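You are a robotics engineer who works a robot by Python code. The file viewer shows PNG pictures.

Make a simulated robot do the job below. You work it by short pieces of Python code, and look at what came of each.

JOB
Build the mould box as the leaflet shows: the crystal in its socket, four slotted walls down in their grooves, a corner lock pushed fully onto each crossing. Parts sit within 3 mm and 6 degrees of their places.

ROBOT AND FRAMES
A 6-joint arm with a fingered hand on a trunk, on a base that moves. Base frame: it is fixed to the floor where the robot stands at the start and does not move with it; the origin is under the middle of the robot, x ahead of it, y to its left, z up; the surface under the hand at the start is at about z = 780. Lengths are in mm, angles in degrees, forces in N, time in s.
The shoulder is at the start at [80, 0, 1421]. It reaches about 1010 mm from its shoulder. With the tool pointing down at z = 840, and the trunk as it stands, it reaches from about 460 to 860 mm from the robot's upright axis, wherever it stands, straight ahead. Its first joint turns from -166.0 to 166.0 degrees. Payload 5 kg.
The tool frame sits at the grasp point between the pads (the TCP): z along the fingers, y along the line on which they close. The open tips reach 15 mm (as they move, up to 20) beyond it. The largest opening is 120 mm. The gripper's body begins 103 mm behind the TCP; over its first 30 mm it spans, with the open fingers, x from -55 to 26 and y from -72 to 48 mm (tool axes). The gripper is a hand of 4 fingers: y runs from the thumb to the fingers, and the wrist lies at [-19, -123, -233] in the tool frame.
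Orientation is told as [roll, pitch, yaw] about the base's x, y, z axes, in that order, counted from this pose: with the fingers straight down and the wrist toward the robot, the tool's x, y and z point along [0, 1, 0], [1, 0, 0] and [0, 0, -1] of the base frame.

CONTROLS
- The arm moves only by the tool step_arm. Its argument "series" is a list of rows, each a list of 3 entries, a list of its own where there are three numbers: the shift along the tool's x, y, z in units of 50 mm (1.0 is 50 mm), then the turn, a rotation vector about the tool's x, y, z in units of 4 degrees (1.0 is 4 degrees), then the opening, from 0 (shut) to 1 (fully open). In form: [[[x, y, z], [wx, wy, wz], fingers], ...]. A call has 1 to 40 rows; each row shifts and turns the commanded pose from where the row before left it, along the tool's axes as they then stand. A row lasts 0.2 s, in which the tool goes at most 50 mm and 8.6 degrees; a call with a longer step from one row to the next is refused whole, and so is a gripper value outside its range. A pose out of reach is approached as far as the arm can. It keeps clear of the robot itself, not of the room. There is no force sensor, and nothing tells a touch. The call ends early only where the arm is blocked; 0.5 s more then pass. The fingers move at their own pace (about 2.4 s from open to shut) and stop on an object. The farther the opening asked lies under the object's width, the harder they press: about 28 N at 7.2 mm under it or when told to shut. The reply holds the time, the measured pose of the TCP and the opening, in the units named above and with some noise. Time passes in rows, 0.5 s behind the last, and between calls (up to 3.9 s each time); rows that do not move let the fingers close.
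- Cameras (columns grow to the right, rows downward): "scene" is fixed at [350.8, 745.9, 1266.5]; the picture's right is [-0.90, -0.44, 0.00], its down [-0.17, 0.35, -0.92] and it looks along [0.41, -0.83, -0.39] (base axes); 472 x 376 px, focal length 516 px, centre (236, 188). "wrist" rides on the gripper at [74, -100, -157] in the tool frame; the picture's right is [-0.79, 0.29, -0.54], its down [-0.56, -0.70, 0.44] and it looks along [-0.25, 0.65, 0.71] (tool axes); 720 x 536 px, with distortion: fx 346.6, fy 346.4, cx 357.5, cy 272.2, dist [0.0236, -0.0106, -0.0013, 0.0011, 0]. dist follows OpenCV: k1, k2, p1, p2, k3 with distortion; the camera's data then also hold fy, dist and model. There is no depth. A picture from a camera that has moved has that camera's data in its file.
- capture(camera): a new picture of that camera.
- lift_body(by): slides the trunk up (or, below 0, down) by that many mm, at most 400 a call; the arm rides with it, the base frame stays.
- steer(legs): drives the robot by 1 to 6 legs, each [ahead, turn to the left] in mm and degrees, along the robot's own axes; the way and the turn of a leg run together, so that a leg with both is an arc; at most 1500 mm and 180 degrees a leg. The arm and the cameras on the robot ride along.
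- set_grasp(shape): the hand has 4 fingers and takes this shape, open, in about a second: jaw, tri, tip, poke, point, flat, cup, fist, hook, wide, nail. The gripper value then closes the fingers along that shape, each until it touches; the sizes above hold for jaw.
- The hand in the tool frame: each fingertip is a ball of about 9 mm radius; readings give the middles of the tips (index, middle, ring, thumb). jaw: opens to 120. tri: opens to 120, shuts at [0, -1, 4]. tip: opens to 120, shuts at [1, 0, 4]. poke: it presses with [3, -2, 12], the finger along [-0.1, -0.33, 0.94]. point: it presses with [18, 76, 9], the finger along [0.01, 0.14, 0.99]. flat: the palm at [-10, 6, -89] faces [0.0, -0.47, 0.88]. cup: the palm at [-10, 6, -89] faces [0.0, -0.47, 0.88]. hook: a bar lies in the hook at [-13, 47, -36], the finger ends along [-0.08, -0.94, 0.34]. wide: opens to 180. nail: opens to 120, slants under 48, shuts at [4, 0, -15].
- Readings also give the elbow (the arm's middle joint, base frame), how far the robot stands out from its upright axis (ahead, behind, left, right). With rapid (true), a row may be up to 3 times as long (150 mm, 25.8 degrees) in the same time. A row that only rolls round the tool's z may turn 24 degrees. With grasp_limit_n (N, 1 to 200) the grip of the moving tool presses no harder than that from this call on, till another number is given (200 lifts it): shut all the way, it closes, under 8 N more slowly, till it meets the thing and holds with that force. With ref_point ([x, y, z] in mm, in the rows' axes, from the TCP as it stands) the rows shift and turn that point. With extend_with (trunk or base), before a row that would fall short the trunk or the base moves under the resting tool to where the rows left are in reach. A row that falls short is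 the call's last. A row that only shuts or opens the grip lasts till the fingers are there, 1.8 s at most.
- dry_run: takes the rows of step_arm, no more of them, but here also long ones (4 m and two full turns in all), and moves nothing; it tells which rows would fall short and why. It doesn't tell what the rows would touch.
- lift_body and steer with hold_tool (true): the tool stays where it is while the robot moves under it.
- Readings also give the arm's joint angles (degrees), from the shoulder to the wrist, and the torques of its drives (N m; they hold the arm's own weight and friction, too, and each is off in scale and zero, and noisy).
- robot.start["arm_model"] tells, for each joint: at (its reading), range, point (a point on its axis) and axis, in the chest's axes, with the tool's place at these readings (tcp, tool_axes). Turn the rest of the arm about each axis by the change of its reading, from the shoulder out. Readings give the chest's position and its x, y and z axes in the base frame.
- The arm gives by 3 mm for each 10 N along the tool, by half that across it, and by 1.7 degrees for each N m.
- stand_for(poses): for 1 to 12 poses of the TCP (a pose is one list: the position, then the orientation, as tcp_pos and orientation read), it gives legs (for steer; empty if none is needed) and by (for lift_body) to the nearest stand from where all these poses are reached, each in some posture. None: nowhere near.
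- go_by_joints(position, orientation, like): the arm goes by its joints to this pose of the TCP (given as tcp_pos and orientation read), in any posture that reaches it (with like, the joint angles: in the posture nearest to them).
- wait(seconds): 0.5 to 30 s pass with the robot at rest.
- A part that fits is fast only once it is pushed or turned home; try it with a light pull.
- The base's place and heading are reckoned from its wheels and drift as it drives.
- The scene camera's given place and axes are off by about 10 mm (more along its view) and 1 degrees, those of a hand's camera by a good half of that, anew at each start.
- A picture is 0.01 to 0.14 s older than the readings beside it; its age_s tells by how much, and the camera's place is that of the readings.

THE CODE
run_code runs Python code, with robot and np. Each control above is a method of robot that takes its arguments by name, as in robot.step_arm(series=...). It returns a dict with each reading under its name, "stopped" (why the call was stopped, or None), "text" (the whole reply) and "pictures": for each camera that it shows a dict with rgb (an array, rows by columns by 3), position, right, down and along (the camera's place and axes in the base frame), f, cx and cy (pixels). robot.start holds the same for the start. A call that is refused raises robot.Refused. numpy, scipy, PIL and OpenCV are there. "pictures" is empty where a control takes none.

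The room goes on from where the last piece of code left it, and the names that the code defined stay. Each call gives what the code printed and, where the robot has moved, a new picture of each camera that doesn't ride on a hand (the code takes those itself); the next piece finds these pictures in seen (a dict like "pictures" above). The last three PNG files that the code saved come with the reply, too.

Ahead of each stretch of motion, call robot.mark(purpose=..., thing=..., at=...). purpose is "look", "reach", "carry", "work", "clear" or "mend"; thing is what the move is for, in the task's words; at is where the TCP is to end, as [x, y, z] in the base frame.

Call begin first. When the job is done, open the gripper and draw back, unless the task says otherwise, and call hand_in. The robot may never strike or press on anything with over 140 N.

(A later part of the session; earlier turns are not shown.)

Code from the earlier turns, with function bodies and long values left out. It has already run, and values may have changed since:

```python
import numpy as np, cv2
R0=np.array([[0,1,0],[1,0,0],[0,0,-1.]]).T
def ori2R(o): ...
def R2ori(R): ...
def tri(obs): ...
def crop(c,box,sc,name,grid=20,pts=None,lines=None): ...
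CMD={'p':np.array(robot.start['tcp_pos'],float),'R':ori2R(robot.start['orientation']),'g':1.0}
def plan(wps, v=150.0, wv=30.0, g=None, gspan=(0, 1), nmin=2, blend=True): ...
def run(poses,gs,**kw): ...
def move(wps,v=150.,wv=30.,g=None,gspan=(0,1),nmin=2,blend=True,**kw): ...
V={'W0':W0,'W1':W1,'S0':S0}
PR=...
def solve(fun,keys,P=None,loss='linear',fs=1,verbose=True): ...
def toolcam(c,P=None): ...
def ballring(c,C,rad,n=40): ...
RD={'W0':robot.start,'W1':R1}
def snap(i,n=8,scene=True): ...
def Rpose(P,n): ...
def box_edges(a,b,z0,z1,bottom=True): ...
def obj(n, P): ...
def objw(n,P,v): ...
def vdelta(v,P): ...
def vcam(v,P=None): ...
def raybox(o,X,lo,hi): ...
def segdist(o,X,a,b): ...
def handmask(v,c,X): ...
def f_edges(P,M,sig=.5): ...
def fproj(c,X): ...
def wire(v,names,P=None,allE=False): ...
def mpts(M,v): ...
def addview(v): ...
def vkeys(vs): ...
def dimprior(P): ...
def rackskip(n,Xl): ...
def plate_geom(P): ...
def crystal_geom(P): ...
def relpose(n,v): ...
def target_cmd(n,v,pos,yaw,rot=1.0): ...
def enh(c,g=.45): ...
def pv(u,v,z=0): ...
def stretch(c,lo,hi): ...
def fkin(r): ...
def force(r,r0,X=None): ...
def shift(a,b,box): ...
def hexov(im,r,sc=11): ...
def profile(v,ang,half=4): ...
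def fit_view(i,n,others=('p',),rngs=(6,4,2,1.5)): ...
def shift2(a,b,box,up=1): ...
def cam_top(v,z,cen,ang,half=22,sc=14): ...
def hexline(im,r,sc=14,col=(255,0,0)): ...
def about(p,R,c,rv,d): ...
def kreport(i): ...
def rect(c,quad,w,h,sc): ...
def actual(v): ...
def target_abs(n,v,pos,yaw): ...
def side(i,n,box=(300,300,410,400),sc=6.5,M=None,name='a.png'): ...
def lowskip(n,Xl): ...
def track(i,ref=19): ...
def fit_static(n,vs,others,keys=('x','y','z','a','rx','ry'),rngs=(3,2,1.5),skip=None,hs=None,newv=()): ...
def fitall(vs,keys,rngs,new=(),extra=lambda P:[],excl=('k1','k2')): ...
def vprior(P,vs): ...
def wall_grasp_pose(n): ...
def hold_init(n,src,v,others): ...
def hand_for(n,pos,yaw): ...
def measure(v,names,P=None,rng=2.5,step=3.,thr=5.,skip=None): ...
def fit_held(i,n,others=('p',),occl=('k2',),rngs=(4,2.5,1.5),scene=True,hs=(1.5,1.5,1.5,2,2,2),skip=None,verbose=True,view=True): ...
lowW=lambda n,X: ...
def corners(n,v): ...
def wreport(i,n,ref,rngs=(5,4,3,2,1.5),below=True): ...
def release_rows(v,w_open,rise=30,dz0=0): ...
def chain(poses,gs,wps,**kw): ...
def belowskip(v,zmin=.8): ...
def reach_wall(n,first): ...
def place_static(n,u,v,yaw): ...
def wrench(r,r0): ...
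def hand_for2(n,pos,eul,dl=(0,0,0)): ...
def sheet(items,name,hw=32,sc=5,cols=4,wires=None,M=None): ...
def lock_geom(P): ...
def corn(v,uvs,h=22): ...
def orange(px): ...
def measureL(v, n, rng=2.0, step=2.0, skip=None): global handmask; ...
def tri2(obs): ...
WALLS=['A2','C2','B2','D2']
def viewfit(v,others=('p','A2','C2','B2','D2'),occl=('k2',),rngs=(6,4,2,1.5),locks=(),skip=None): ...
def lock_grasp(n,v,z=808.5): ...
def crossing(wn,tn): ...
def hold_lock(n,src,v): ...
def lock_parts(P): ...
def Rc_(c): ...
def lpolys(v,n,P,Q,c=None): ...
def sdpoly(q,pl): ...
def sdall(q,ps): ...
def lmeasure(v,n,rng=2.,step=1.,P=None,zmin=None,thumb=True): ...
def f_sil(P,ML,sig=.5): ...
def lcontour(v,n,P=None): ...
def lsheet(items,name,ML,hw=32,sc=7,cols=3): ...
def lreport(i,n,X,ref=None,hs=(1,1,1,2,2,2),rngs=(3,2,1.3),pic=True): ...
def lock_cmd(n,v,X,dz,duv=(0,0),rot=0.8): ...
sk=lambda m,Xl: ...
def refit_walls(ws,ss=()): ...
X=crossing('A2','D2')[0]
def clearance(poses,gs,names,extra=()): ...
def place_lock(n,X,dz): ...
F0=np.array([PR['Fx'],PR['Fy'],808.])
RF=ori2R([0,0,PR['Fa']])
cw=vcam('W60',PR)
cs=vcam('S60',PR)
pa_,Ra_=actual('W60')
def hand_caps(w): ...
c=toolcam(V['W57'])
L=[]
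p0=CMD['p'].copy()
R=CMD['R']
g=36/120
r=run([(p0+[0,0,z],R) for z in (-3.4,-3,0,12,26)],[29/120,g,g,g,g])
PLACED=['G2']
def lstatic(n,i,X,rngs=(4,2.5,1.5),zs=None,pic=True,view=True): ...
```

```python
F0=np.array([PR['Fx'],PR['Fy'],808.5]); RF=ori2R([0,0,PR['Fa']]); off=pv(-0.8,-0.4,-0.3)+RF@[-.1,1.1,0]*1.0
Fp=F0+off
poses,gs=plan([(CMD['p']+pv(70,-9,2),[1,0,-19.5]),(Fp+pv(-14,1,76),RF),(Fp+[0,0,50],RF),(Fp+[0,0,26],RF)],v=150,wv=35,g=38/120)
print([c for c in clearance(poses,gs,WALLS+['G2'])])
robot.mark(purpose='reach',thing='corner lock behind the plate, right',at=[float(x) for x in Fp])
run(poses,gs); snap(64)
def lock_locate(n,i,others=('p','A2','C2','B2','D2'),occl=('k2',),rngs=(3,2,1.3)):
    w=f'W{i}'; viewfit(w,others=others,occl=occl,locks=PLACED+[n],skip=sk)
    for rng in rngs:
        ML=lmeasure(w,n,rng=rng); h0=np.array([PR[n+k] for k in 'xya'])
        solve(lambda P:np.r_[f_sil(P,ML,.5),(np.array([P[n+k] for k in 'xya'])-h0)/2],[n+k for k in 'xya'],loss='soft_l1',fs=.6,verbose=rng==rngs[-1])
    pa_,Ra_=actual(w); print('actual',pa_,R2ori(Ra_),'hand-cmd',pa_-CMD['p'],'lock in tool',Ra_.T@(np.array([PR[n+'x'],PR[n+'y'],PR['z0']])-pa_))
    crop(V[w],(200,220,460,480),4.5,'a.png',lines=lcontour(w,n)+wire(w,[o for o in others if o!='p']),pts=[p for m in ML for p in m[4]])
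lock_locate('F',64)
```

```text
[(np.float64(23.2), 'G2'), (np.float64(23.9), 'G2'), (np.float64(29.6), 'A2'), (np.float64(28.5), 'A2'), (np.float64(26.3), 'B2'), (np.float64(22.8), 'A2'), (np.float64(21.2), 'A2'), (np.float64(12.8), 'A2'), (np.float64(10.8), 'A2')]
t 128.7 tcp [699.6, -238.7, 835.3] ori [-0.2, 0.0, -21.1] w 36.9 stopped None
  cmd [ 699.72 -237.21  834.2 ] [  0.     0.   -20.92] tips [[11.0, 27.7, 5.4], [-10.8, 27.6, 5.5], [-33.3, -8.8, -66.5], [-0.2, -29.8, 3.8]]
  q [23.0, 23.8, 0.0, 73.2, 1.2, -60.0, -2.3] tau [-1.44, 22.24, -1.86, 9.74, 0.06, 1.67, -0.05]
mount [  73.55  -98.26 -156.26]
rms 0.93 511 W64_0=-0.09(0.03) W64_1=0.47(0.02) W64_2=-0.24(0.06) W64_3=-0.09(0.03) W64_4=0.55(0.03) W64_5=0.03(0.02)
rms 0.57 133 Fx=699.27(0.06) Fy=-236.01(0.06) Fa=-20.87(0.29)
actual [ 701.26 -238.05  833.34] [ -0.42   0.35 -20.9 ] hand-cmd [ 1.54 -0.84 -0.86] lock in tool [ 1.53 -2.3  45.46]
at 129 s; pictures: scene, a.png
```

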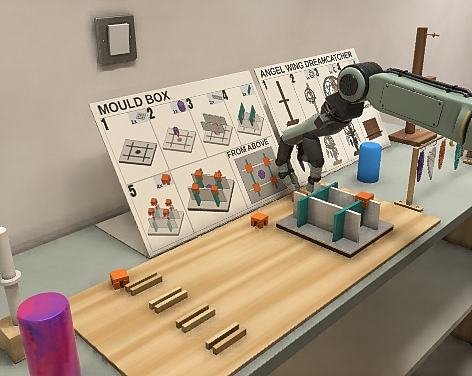

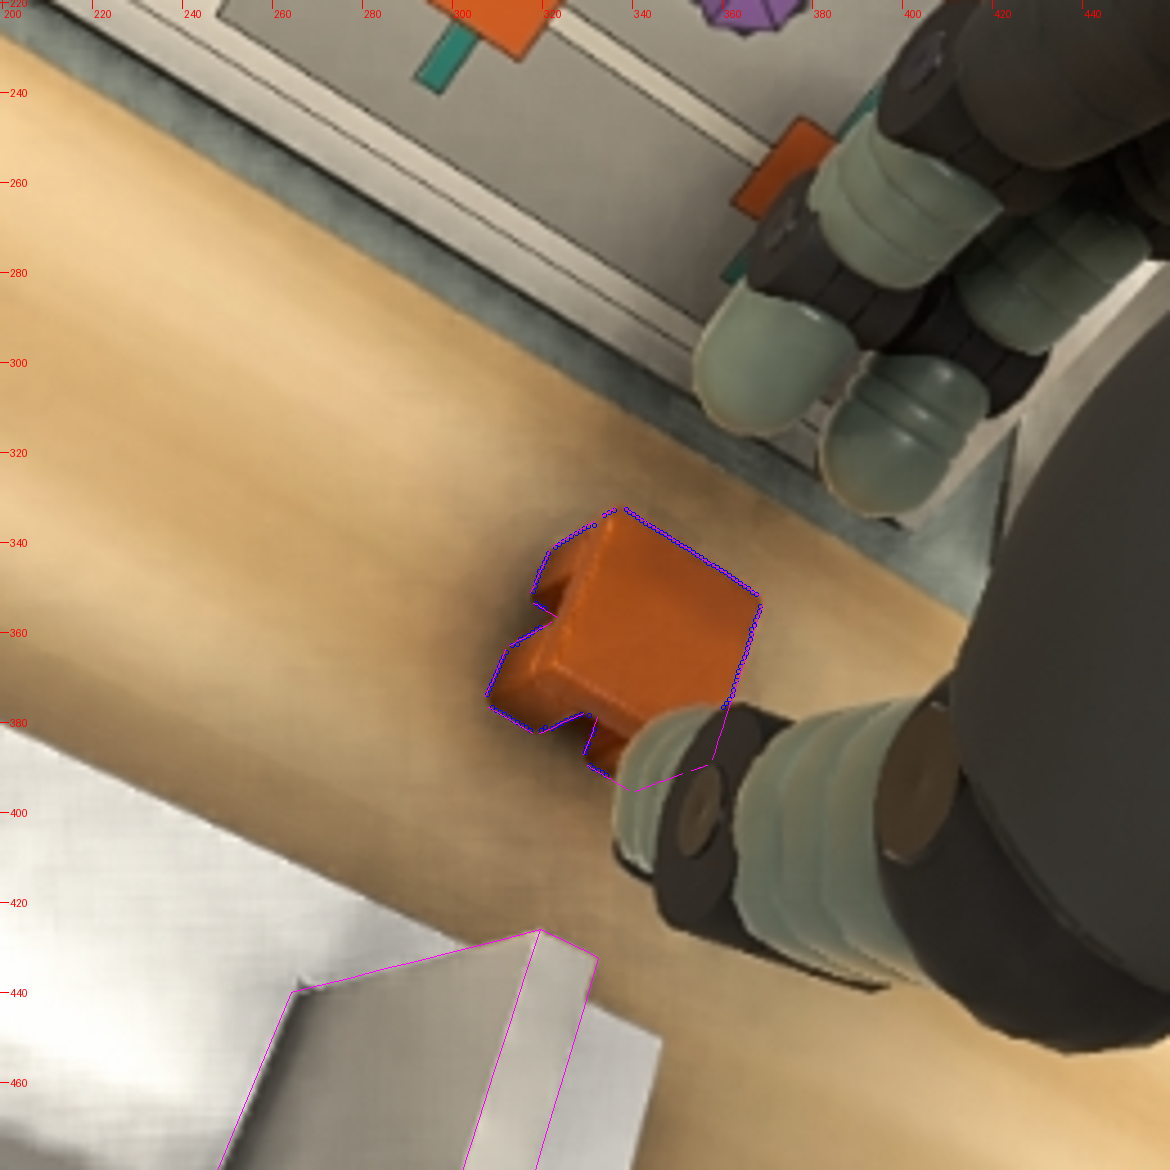

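```python
def lock_grasp(n,v,z=808.3):
    pa_,Ra_=actual(v); Rd=ori2R([0,0,PR[n+'a']]); pd=np.array([PR[n+'x'],PR[n+'y'],z])-Rd@[0.0,-0.4,0]
    return pd-(pa_-CMD['p']),Rd@Ra_.T@CMD['R']
def take_lock(n,i,thing,others=('p','A2','C2','B2','D2'),occl=('k2',)):
    pt,Rt=lock_grasp(n,f'W{i-1}'); print(pt,R2ori(Rt))
    robot.mark(purpose='reach',thing=thing,at=[float(x) for x in pt])
    poses,gs=plan([(pt+[0,0,13],Rt),(pt,Rt)],v=55,g=33/120,gspan=(.3,1))
    run(poses+[(pt,Rt)]*2,gs+[0,0],grasp_limit_n=14); snap(i)
    lock_locate(n,i,others=others,occl=occl); hold_lock(n+'1',n,f'W{i}')
take_lock('F',65,'corner lock behind the plate, right')
```

```text
[ 698.11 -235.31  809.16] [  0.42  -0.35 -20.88]
t 131.2 tcp [698.3, -237.1, 809.4] ori [0.2, -0.5, -21.0] w 21.9 stopped None
  cmd [ 698.11 -235.31  809.16] [  0.42  -0.35 -20.88] tips [[10.5, 19.6, 5.4], [-12.6, 19.3, 4.7], [-33.5, -8.7, -74.5], [0.3, -21.4, 2.5]]
  q [23.1, 23.2, 0.0, 69.8, 1.7, -55.6, -2.5] tau [-1.01, 22.74, -1.82, 9.74, 0.2, 1.52, -0.12]
mount [  73.62  -99.31 -156.62]
rms 0.85 575 W65_0=1.16(0.04) W65_1=0.72(0.03) W65_2=0.73(0.05) W65_3=-0.14(0.03) W65_4=0.22(0.03) W65_5=0.39(0.02)
rms 0.6 124 Fx=699.23(0.05) Fy=-236.30(0.06) Fa=-20.15(0.32)
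actual [ 699.73 -235.95  808.68] [  0.06  -0.42 -20.69] hand-cmd [ 1.62 -0.63 -0.48] lock in tool [-0.53 -0.5  20.79]
F1 [ -0.5   -0.53 -20.79] -0.05629173924244113 0.4229403629748577 0.5378957029496868
at 131 s; pictures: scene, a.png
```

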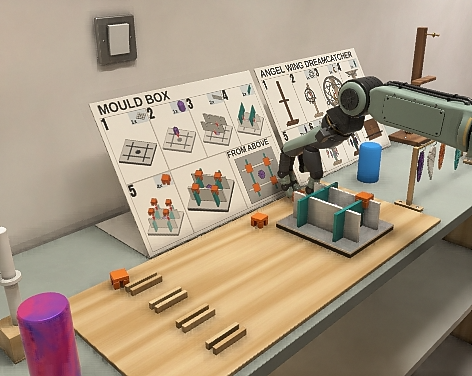

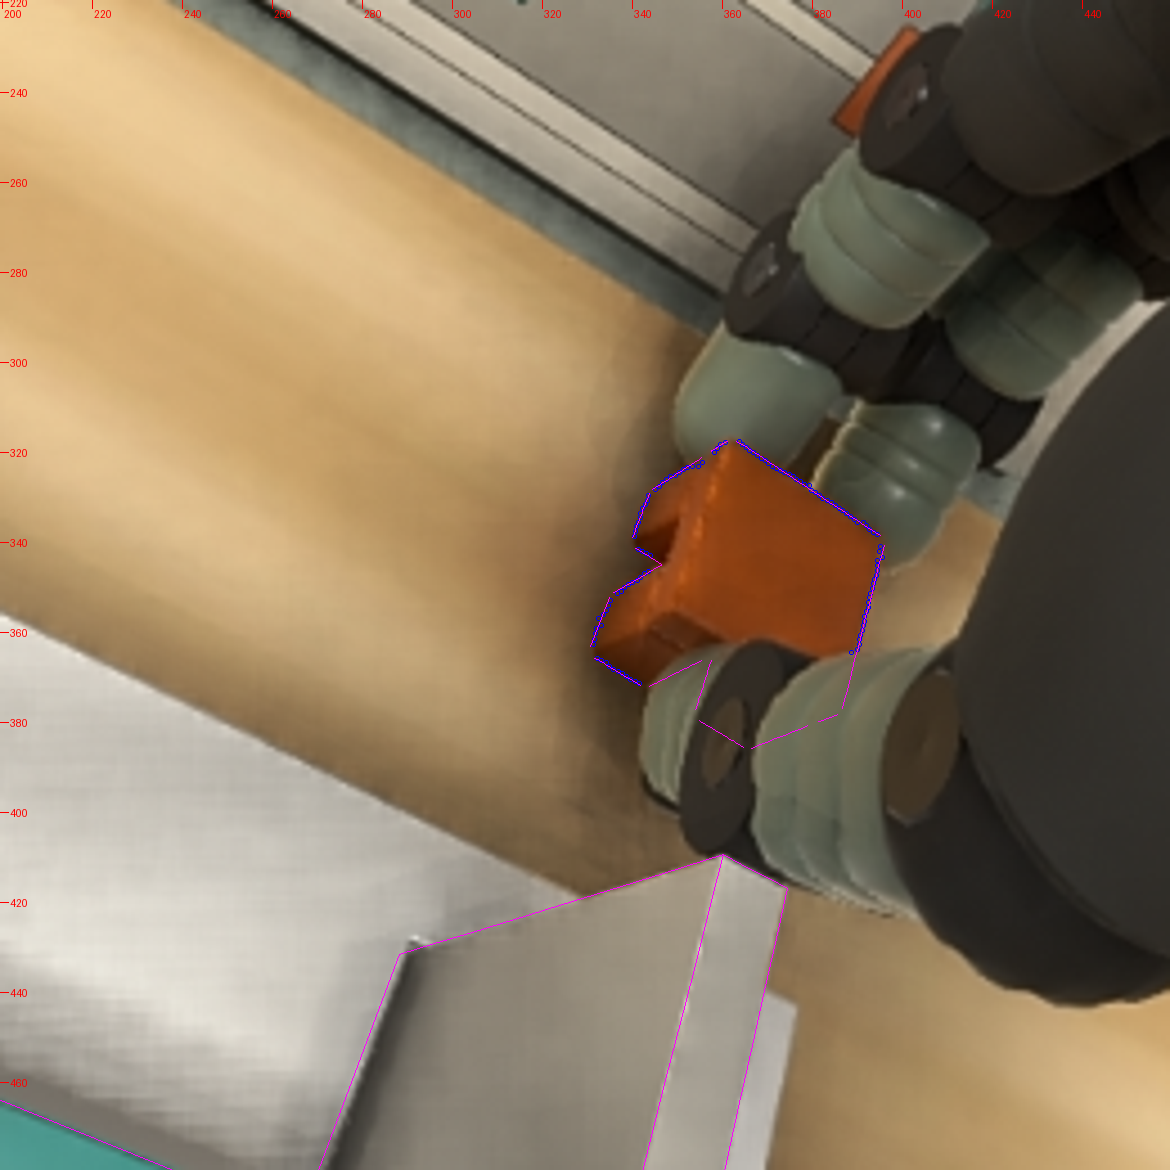

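```python
def held_clear(poses,n,names):
    Rl=Rpose(PR,n); tl=np.array([PR[n+k] for k in 'xyz']); g=np.linspace(-13,13,7); Pn=np.array([[a,b,z] for a in g for b in g for z in (0,10,20.7)]); out=[]
    for p,R in poses:
        Y0=(Pn@Rl.T+tl)@(R@R0.T).T+p; best=1e9
        for m in names:
            _,Bs,Rb,tb=obj(m,PR); Y=(Y0-tb)@Rb
            for lo,hi in Bs: best=min(best,np.linalg.norm(np.maximum(np.maximum(np.array(lo)-Y,Y-np.array(hi)),0),axis=1).min())
        out.append(round(float(best),1))
    return out
X=crossing('A2','B2')[0]
pt,Rt=hand_for('F1',(X[0],X[1],X[2]+4.5),0); pt=pt-pv(1.2,0.3,0); print(pt,R2ori(Rt))
p0=CMD['p'].copy(); R=CMD['R']
poses,gs=plan([(p0+[0,0,40],R),(p0+pv(-8,2,74),R),(pt+pv(42,-11,13),Rt),(pt+pv(5,-1,8),Rt),(pt,Rt)],v=110,wv=35)
print([float(c[0]) for c in clearance(poses,[23/120]*len(poses),WALLS+['G2'])],held_clear(poses,'F1',WALLS+['G2']))
robot.mark(purpose='carry',thing='corner lock to the far right crossing',at=[float(x) for x in pt])
run(poses,gs); snap(66); d,e=lreport(66,'F1',X)
```

```text
[ 622.05 -187.18  882.46] [  0.06  -0.42 -18.75]
[9.8, 13.9, 19.2, 26.0, 24.5, 25.5, 23.7, 19.7, 11.6] [41.0, 41.0, 39.9, 34.2, 23.6, 17.4, 16.5, 12.7, 4.5]
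t 133.5 tcp [621.9, -186.2, 884.4] ori [0.1, -0.7, -18.9] w 21.9 stopped None
  cmd [ 622.05 -187.18  882.46] [  0.06  -0.42 -18.75] tips [[10.5, 19.6, 5.4], [-12.6, 19.3, 4.7], [-33.2, -5.4, -78.0], [0.3, -21.4, 2.5]]
  q [21.6, 11.3, 0.0, 99.8, 1.8, -73.5, -2.6] tau [-0.5, 18.01, -2.02, 9.28, 0.3, 1.5, -0.18]
mount [  72.78  -96.59 -156.26]
rms 0.6 820 W66_0=-1.45(0.03) W66_1=0.83(0.03) W66_2=0.82(0.06) W66_3=-0.09(0.02) W66_4=0.03(0.03) W66_5=0.02(0.02)
rms 0.59 974 F1x=-0.20(0.24) F1y=-0.80(0.16) F1z=-21.28(0.30) F1a=0.71(0.40) F1rx=0.37(0.61) F1ry=0.29(0.71) W66_0=-1.45(0.04) W66_1=0.83(0.03) W66_2=0.82(0.06) W66_3=-0.09(0.02) W66_4=0.03(0.03) W66_5=0.02(0.02)
W66p 342 0.09 | W66A2 67 0.22 | W66C2 172 0.16 | W66B2 101 0.24 | W66D2 134 0.24 || W66F1 119 0.14 | S66F1 27 0.19
lock - crossing [-0.09  0.58  4.84] tilt/yaw [ 0.46 -0.41  0.1 ]  hand-cmd (plate) [0.71 1.15 0.83]
at 133 s; pictures: scene, c.png
```

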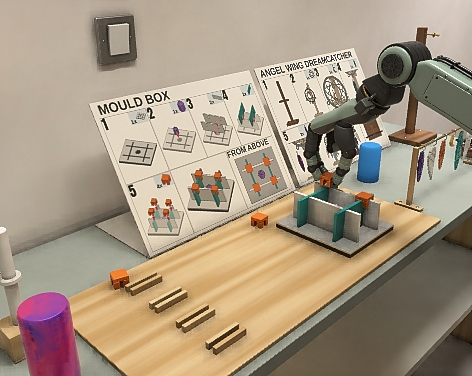

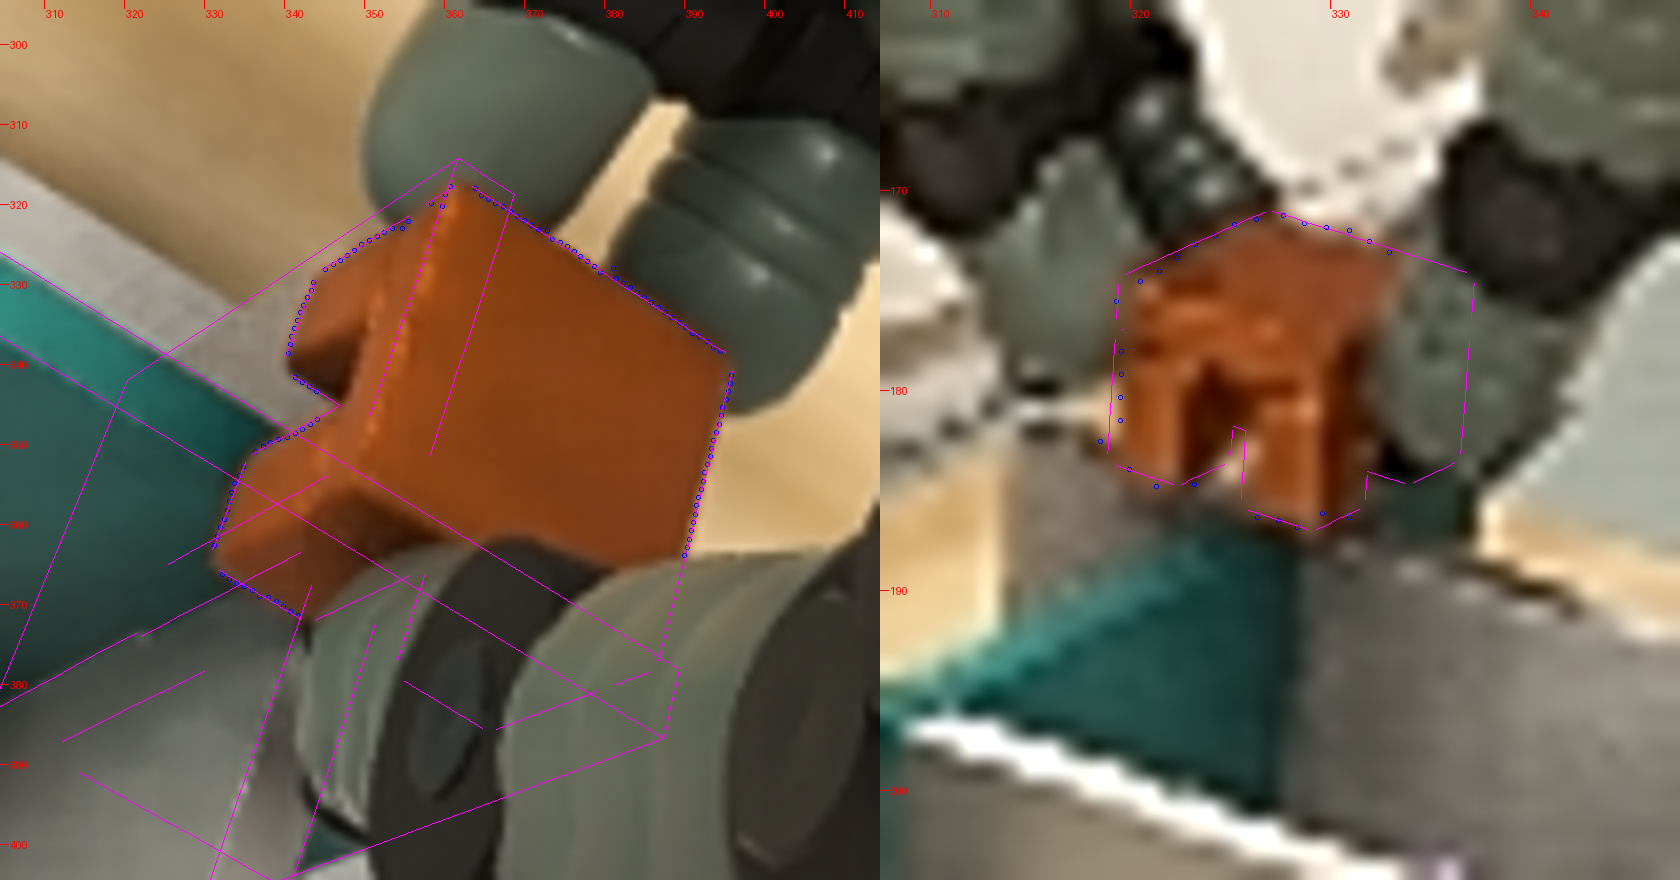

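```python
M=refit_walls(['W63','W64','W66']); X=crossing('A2','B2')[0]
d,e=lreport(66,'F1',X,pic=False)
p0=CMD['p'].copy(); R=CMD['R']; pt=p0+pv(-d[0],-d[1]*.5,1.3-d[2])
robot.mark(purpose='carry',thing='corner lock onto the far right crossing',at=[float(x) for x in pt])
move([(pt,R)],v=15); snap(67); d,e=lreport(67,'F1',X,'W66')
```

```text
W63p 163 0.06 | W63A2 77 0.20 | W63C2 111 0.24 | W63B2 89 0.05 | W63D2 93 0.13 | W64p 166 0.06 | W64A2 67 0.17 | W64C2 92 0.15 | W64B2 178 0.40 | W66p 298 0.09 | W66A2 68 0.20 | W66C2 169 0.09 | W66B2 101 0.07 | W66D2 136 0.21
A2 [  0.13 -33.36  -3.89] [ 0.    0.29 90.32]
C2 [ 0.2  32.92 -3.8 ] [ 0.08 -0.09 90.21]
B2 [41.79  0.03 -4.06] [0.24 0.2  0.17]
D2 [-42.12  -0.52  -4.02] [-0.44  0.42  0.02]
('A2', 'D2') [-41.67 -33.29  55.99]
('A2', 'B2') [ 42.09 -32.82  55.86]
('C2', 'B2') [41.9  32.98 55.89]
('C2', 'D2') [-41.69  32.67  56.01]
rms 0.48 783 W66_0=-1.34(0.03) W66_1=0.62(0.03) W66_2=0.52(0.05) W66_3=0.03(0.02) W66_4=0.10(0.03) W66_5=0.02(0.02)
rms 0.48 937 F1x=-0.20(0.23) F1y=-0.79(0.15) F1z=-21.25(0.29) F1a=0.74(0.40) F1rx=0.35(0.61) F1ry=0.17(0.70) W66_0=-1.35(0.03) W66_1=0.63(0.03) W66_2=0.53(0.06) W66_3=0.03(0.02) W66_4=0.10(0.03) W66_5=0.02(0.02)
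W66p 299 0.09 | W66A2 69 0.19 | W66C2 170 0.09 | W66B2 104 0.07 | W66D2 136 0.21 || W66F1 120 0.14 | S66F1 27 0.20
lock - crossing [0.28 0.35 4.58] tilt/yaw [ 0.53 -0.43  0.13]  hand-cmd (plate) [0.87 0.99 0.54]
t 134.3 tcp [621.6, -188.0, 880.4] ori [0.1, -0.7, -18.9] w 20.5 stopped None
  cmd [ 621.73 -187.26  879.18] [  0.06  -0.42 -18.75] tips [[10.5, 19.6, 5.4], [-12.0, 18.6, 4.5], [-33.2, -5.4, -78.0], [0.8, -20.9, 3.7]]
  q [21.6, 11.2, 0.0, 99.4, 1.8, -73.1, -2.6] tau [-1.16, 17.29, -1.73, 8.92, 0.15, 1.65, -0.08]
mount [  74.57  -98.14 -157.88]
rms 0.48 783 W67_0=-0.14(0.03) W67_1=0.01(0.03) W67_2=0.25(0.05) W67_3=0.01(0.02) W67_4=0.15(0.03) W67_5=-0.02(0.02)
rms 0.49 931 F1x=-0.06(0.25) F1y=-0.40(0.16) F1z=-21.39(0.32) F1a=-0.60(0.40) F1rx=-0.07(0.59) F1ry=-0.83(0.78) W67_0=-0.14(0.03) W67_1=0.01(0.03) W67_2=0.27(0.06) W67_3=0.01(0.02) W67_4=0.15(0.03) W67_5=-0.02(0.02)
W67p 301 0.09 | W67A2 64 0.13 | W67C2 169 0.12 | W67B2 104 0.07 | W67D2 138 0.24 || W67F1 117 0.13 | S67F1 26 0.23
lock - crossing [0.34 0.9  1.55] tilt/yaw [ 0.17 -1.3  -1.18]  hand-cmd (plate) [1.11 1.3  0.92]
force [-1.43 -0.34  1.94]
at 134 s; pictures: scene, c.png
```

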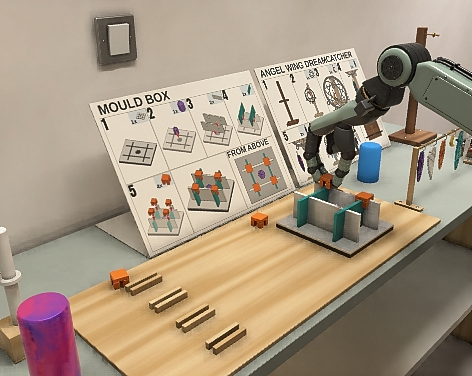

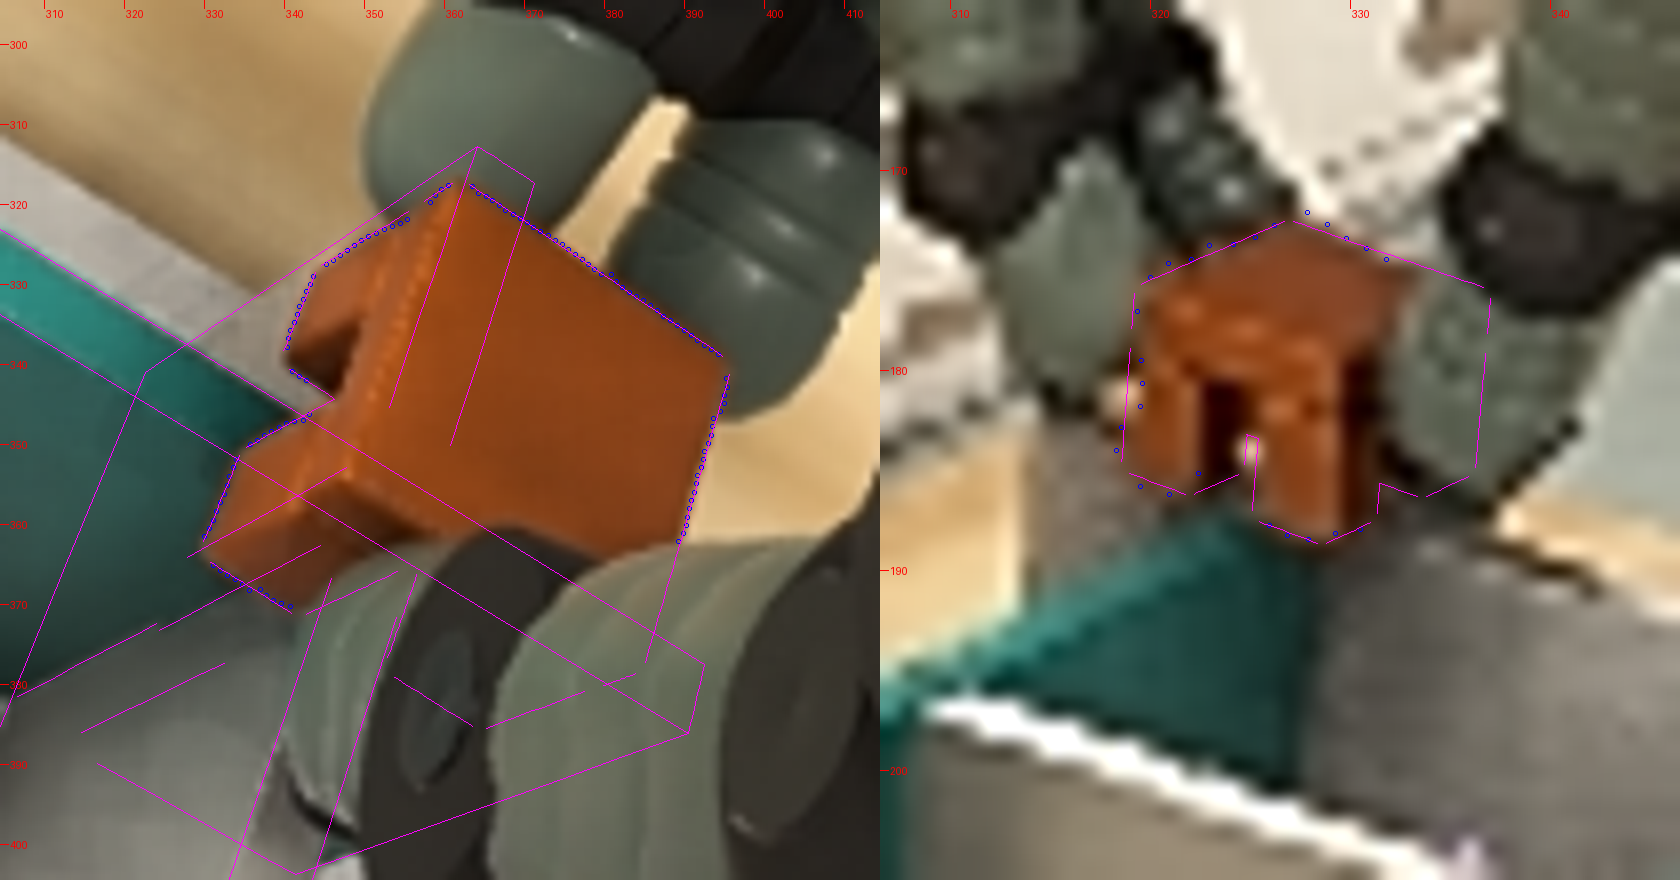

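```python
pt,Rt=lock_cmd('F1','W67',X,1.3,duv=(0,-0.1),rot=0.85); print(pt-CMD['p'],R2ori(Rt))
robot.mark(purpose='carry',thing='corner lock onto the far right crossing',at=[float(x) for x in pt+[0,0,-4.5]])
r=run([(pt+[0,0,z],Rt) for z in (0,-.6,-2,-3.3,-4.5)],[0]*5)
snap(68); d,e=lreport(68,'F1',X,'W66')
```

```text
[-0.23 -0.94 -0.23] [ -0.07   0.69 -17.75]
t 135.6 tcp [620.5, -188.4, 874.3] ori [-0.3, 0.4, -17.8] w 20.5 stopped None
  cmd [ 621.5  -188.2   874.45] [ -0.07   0.69 -17.75] tips [[10.5, 19.6, 5.4], [-10.6, 19.2, 4.1], [-33.2, -5.4, -78.0], [0.3, -21.4, 3.6]]
  q [21.9, 11.7, 0.0, 98.1, 2.3, -73.4, -4.0] tau [-1.62, 17.67, -2.43, 9.39, 0.14, 1.69, -0.09]
mount [  73.2  -98.3 -159.3]
rms 0.55 799 W68_0=1.35(0.03) W68_1=0.29(0.02) W68_2=-0.49(0.05) W68_3=-0.00(0.02) W68_4=0.04(0.03) W68_5=0.12(0.02)
rms 0.53 944 F1x=-0.17(0.27) F1y=-0.40(0.15) F1z=-21.42(0.30) F1a=-0.25(0.39) F1rx=0.04(0.58) F1ry=-0.13(0.90) W68_0=1.35(0.03) W68_1=0.29(0.03) W68_2=-0.47(0.06) W68_3=-0.00(0.02) W68_4=0.05(0.03) W68_5=0.11(0.02)
W68p 305 0.10 | W68A2 56 0.45 | W68C2 180 0.10 | W68B2 109 0.08 | W68D2 143 0.23 || W68F1 114 0.11 | S68F1 25 0.11
lock - crossing [-0.42 -0.9  -4.06] tilt/yaw [-0.07  0.45  0.17]  hand-cmd (plate) [0.77 0.61 0.06]
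force [-1.07 -0.54  0.92]
at 136 s; pictures: scene, c.png
```

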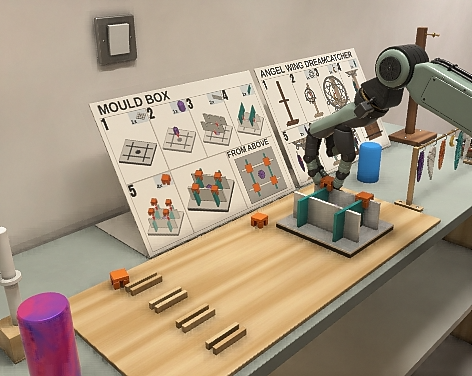

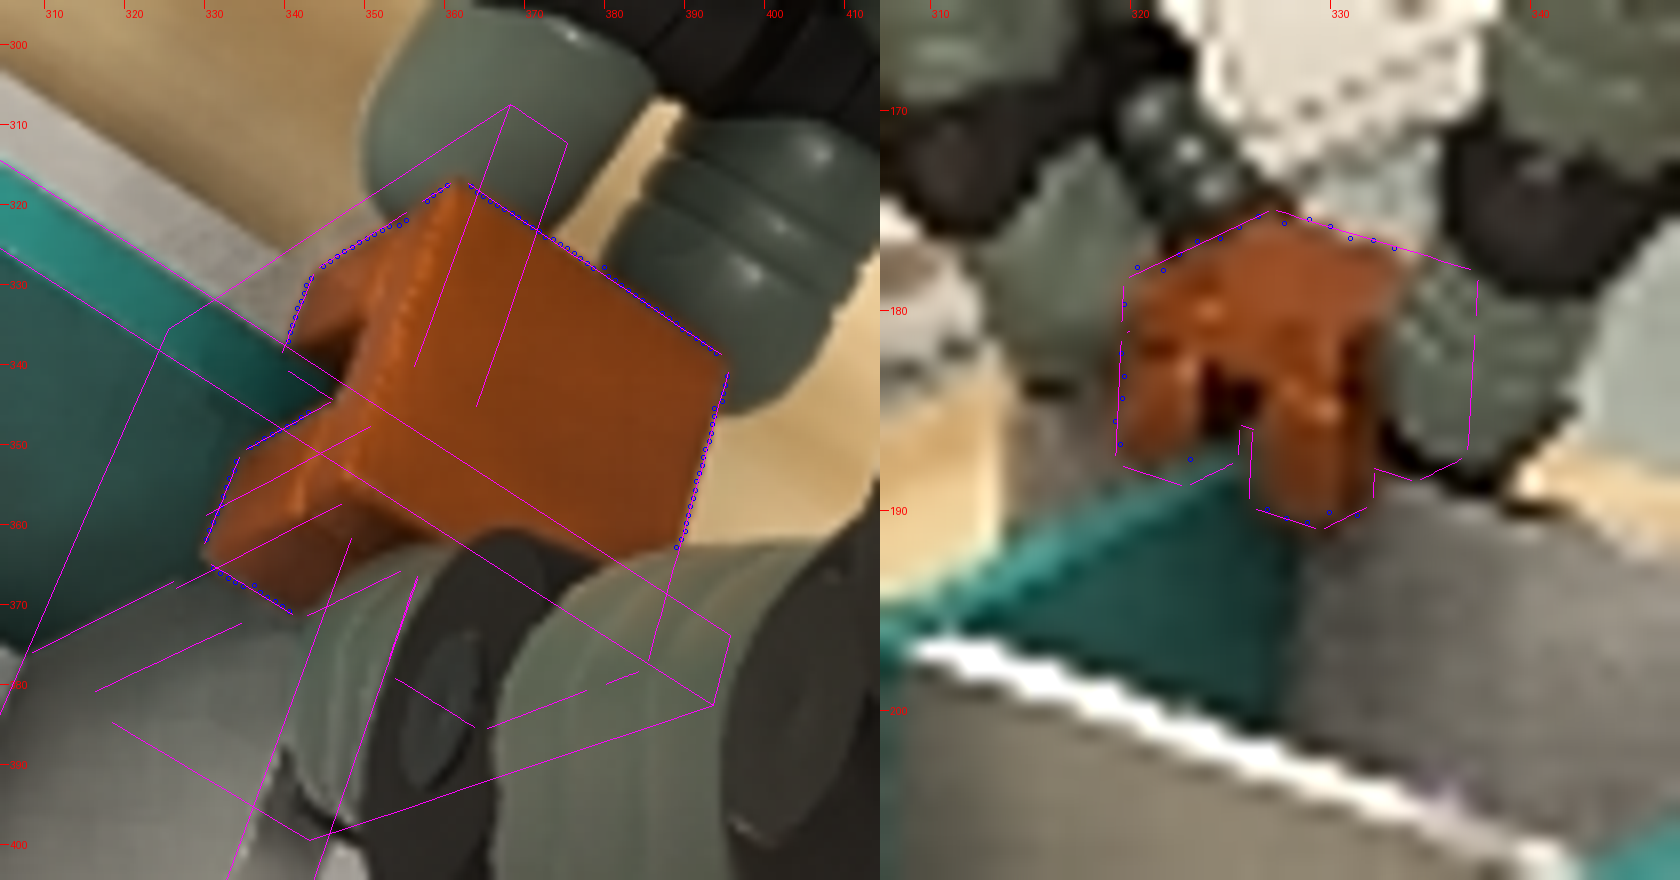

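```python
def let_go(thing,shift=(0,0),down=2.0,rise=24):
    p0=CMD['p']+pv(shift[0],shift[1],-down); R=CMD['R']; g=36/120
    robot.mark(purpose='clear',thing=thing,at=[float(x) for x in p0+[0,0,rise]])
    return run([(p0+[0,0,z],R) for z in (0,0,.5,4,14,rise)],[0,29/120,g,g,g,g])
r=let_go('corner lock on the far right crossing',shift=(0.3,0.6))
place_lock('F2',X,-14); PLACED=['G2','F2']
snap(69); d,e=lstatic('F2',69,X,zs=(-7,-10,-14))
E0=np.array([PR['Ex'],PR['Ey'],808.3]); RE=ori2R([0,0,PR['Ea']]); Ep=E0+pv(-1.0,-0.3,0.5)
poses,gs=plan([(CMD['p']+pv(28,50,4),[0,0,-14.5]),(Ep+pv(-8,-13,72),RE),(Ep+[0,0,48],RE),(Ep+[0,0,26],RE)],v=150,wv=35,g=38/120)
print([float(c[0]) for c in clearance(poses,gs,WALLS+PLACED)],clearance([(E0,RE)],[34/120],WALLS+PLACED+['p']))
```

```text
t 138.0 tcp [621.4, -187.9, 897.9] ori [-0.3, 0.4, -17.8] w 34.3 stopped None
  cmd [ 621.97 -187.73  896.45] [ -0.07   0.69 -17.75] tips [[12.5, 25.2, 5.5], [-11.0, 27.1, 5.2], [-33.1, -8.7, -64.7], [0.3, -28.5, 4.1]]
  q [21.8, 12.6, 0.0, 100.9, 2.2, -77.0, -3.7] tau [-1.29, 18.87, -1.71, 9.36, 0.2, 1.48, -0.12]
mount [  74.16  -98.27 -157.61]
rms 0.48 764 W69_0=0.79(0.04) W69_1=-0.54(0.03) W69_2=-0.54(0.06) W69_3=-0.04(0.02) W69_4=-0.01(0.03) W69_5=0.05(0.02)
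F2 lock - crossing [  0.07  -0.32 -13.78] tilt/yaw [-0.11 -0.6  -0.66] W69 100 0.10 | S69 24 0.14
[23.3, 28.8, 29.6, 25.6, 26.9, 31.8, 27.6, 24.9] [(np.float64(1.9), 'p')]
at 138 s; pictures: scene, c.png
```

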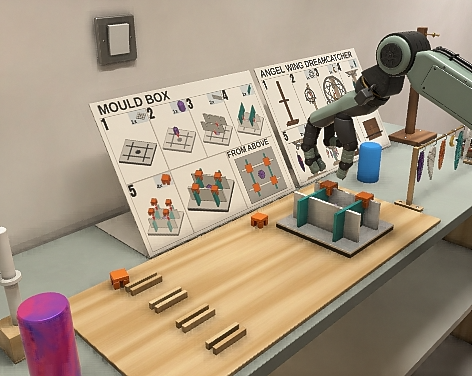

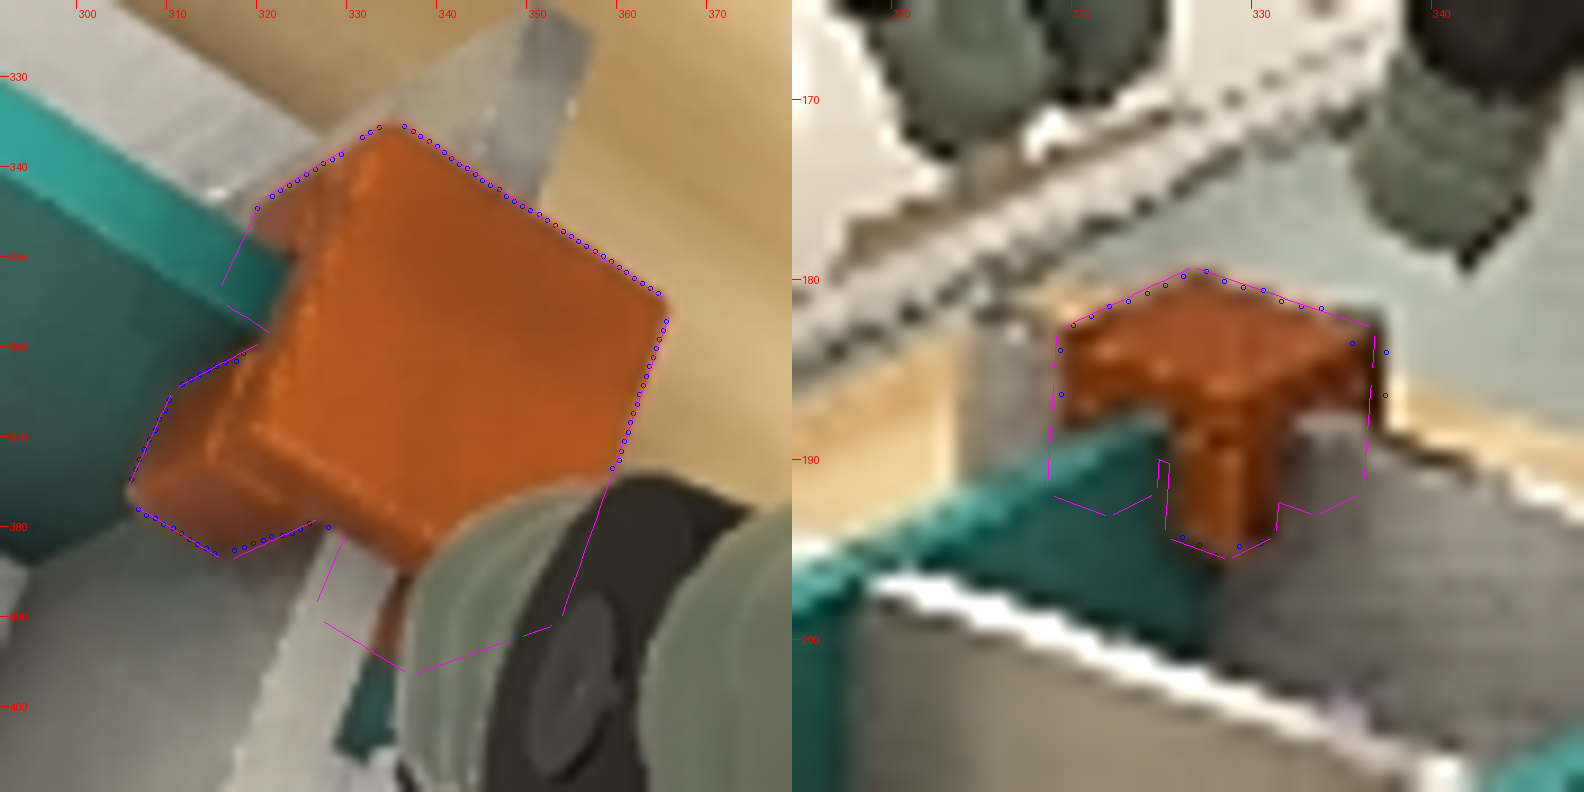

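```python
robot.mark(purpose='reach',thing='corner lock behind the plate, left',at=[float(x) for x in Ep])
run(poses,gs); snap(70); lock_locate('E',70)
```

```text
t 139.9 tcp [732.1, -98.5, 834.2] ori [0.1, 0.1, -10.7] w 36.3 stopped None
  cmd [732.35 -96.56 834.8 ] [  0.     0.   -10.45] tips [[11.8, 27.7, 4.5], [-10.8, 27.8, 4.9], [-33.1, -8.7, -64.7], [0.3, -28.5, 4.1]]
  q [10.2, 23.0, 0.0, 74.6, -0.3, -60.6, 0.7] tau [-0.67, 22.63, -1.67, 9.81, 0.22, 1.66, -0.09]
mount [  73.31  -99.05 -157.4 ]
rms 0.46 94 W70_0=0.33(0.04) W70_1=0.99(0.24) W70_2=0.39(0.25) W70_3=0.01(0.08) W70_4=0.18(0.10) W70_5=0.16(0.07)
rms 0.43 126 Ex=733.46(0.06) Ey=-96.42(0.06) Ea=-10.22(0.29)
actual [733.05 -97.27 833.99] [  0.16   0.15 -10.54] hand-cmd [ 0.7  -0.72 -0.81] lock in tool [ 0.79  0.36 46.1 ]
at 140 s; pictures: scene, a.png
```

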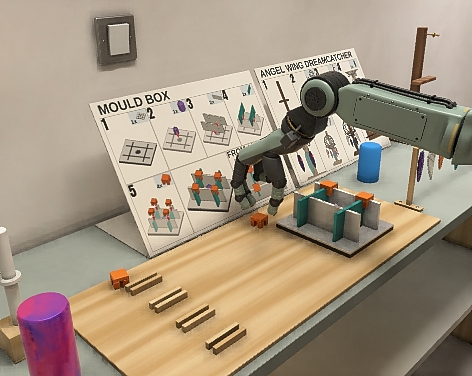

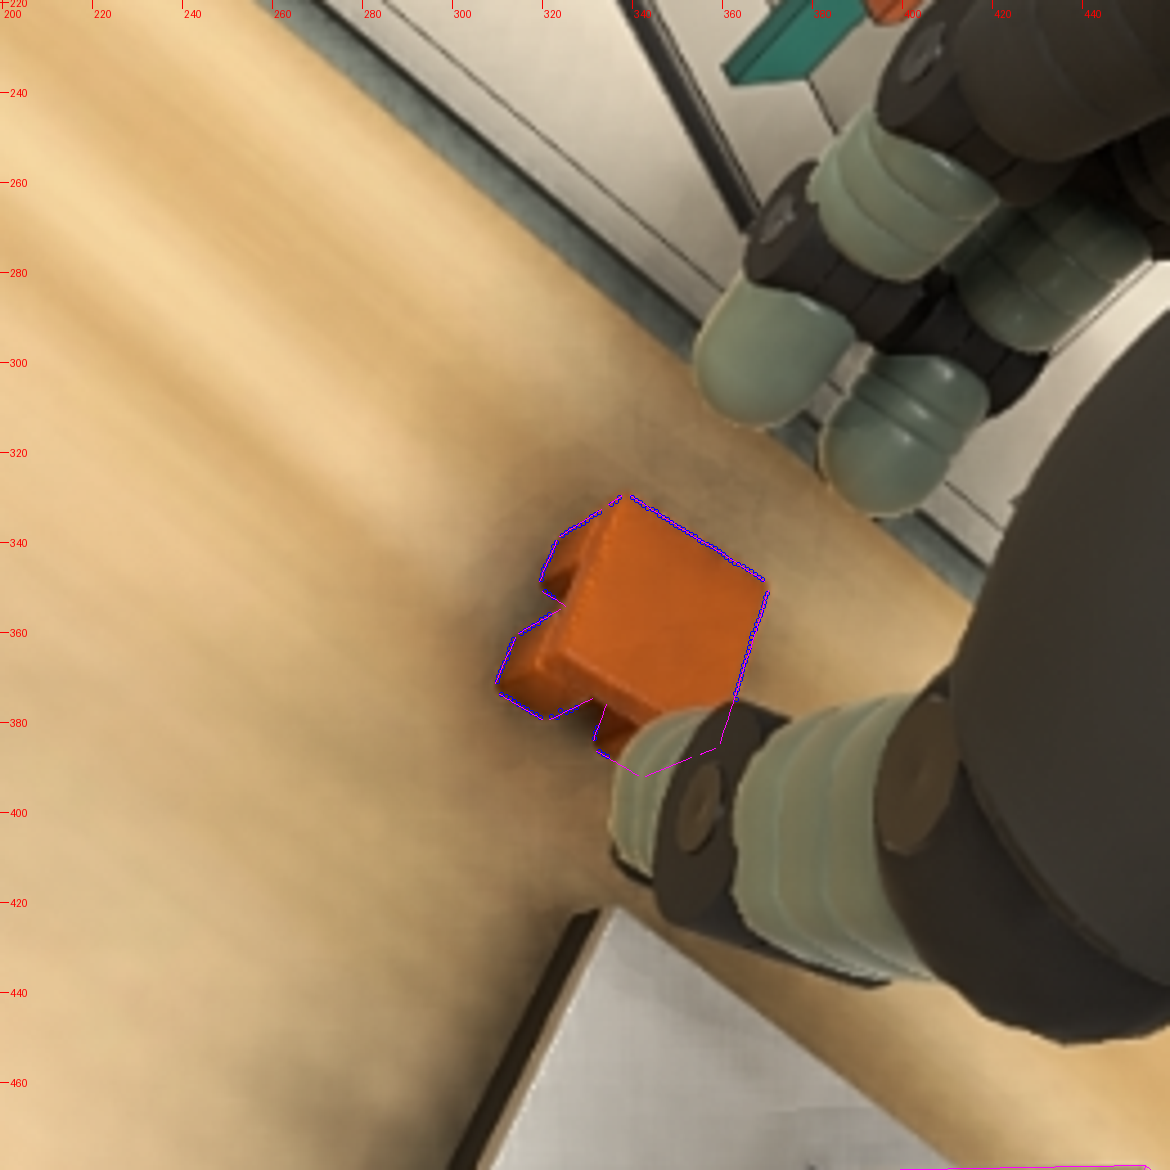

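```python
def take_lock(n,i,thing,others=('p','A2','C2','B2','D2'),occl=('k2',),w=33,z=808.3):
    pt,Rt=lock_grasp(n,f'W{i-1}',z); print(pt,R2ori(Rt))
    robot.mark(purpose='reach',thing=thing,at=[float(x) for x in pt])
    poses,gs=plan([(pt+[0,0,13],Rt),(pt,Rt)],v=55,g=w/120,gspan=(0,.6))
    run(poses+[(pt,Rt)]*2,gs+[0,0],grasp_limit_n=14); snap(i)
    lock_locate(n,i,others=others,occl=occl); hold_lock(n+'1',n,f'W{i}')
take_lock('E',71,'corner lock behind the plate, left',w=32.5)
```

```text
[733.15 -95.78 809.11] [ -0.16  -0.15 -10.12]
t 142.5 tcp [733.0, -96.9, 809.4] ori [-0.3, -0.1, -10.2] w 23.3 stopped None
  cmd [733.15 -95.78 809.11] [ -0.16  -0.15 -10.12] tips [[11.7, 18.8, 3.6], [-12.4, 20.2, 3.5], [-33.3, -6.9, -73.2], [0.2, -21.1, 2.9]]
  q [10.0, 22.9, 0.0, 70.3, -0.5, -56.1, 0.3] tau [-1.19, 23.0, -2.05, 9.77, 0.16, 1.6, -0.2]
mount [  72.82  -99.24 -156.36]
rms 0.43 88 W71_0=-0.20(0.05) W71_1=0.85(0.26) W71_2=0.91(0.20) W71_3=-0.06(0.12) W71_4=0.04(0.08) W71_5=0.11(0.11)
rms 0.44 124 Ex=733.56(0.05) Ey=-97.09(0.05) Ea=-9.77(0.29)
actual [733.16 -96.26 808.66] [ -0.28  -0.2  -10.09] hand-cmd [ 0.01 -0.48 -0.45] lock in tool [-0.65  0.47 20.78]
E1 [  0.47  -0.65 -20.78] 0.27836551773969903 0.19629441657778304 0.3181043360578251
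at 142 s; pictures: scene, a.png
```

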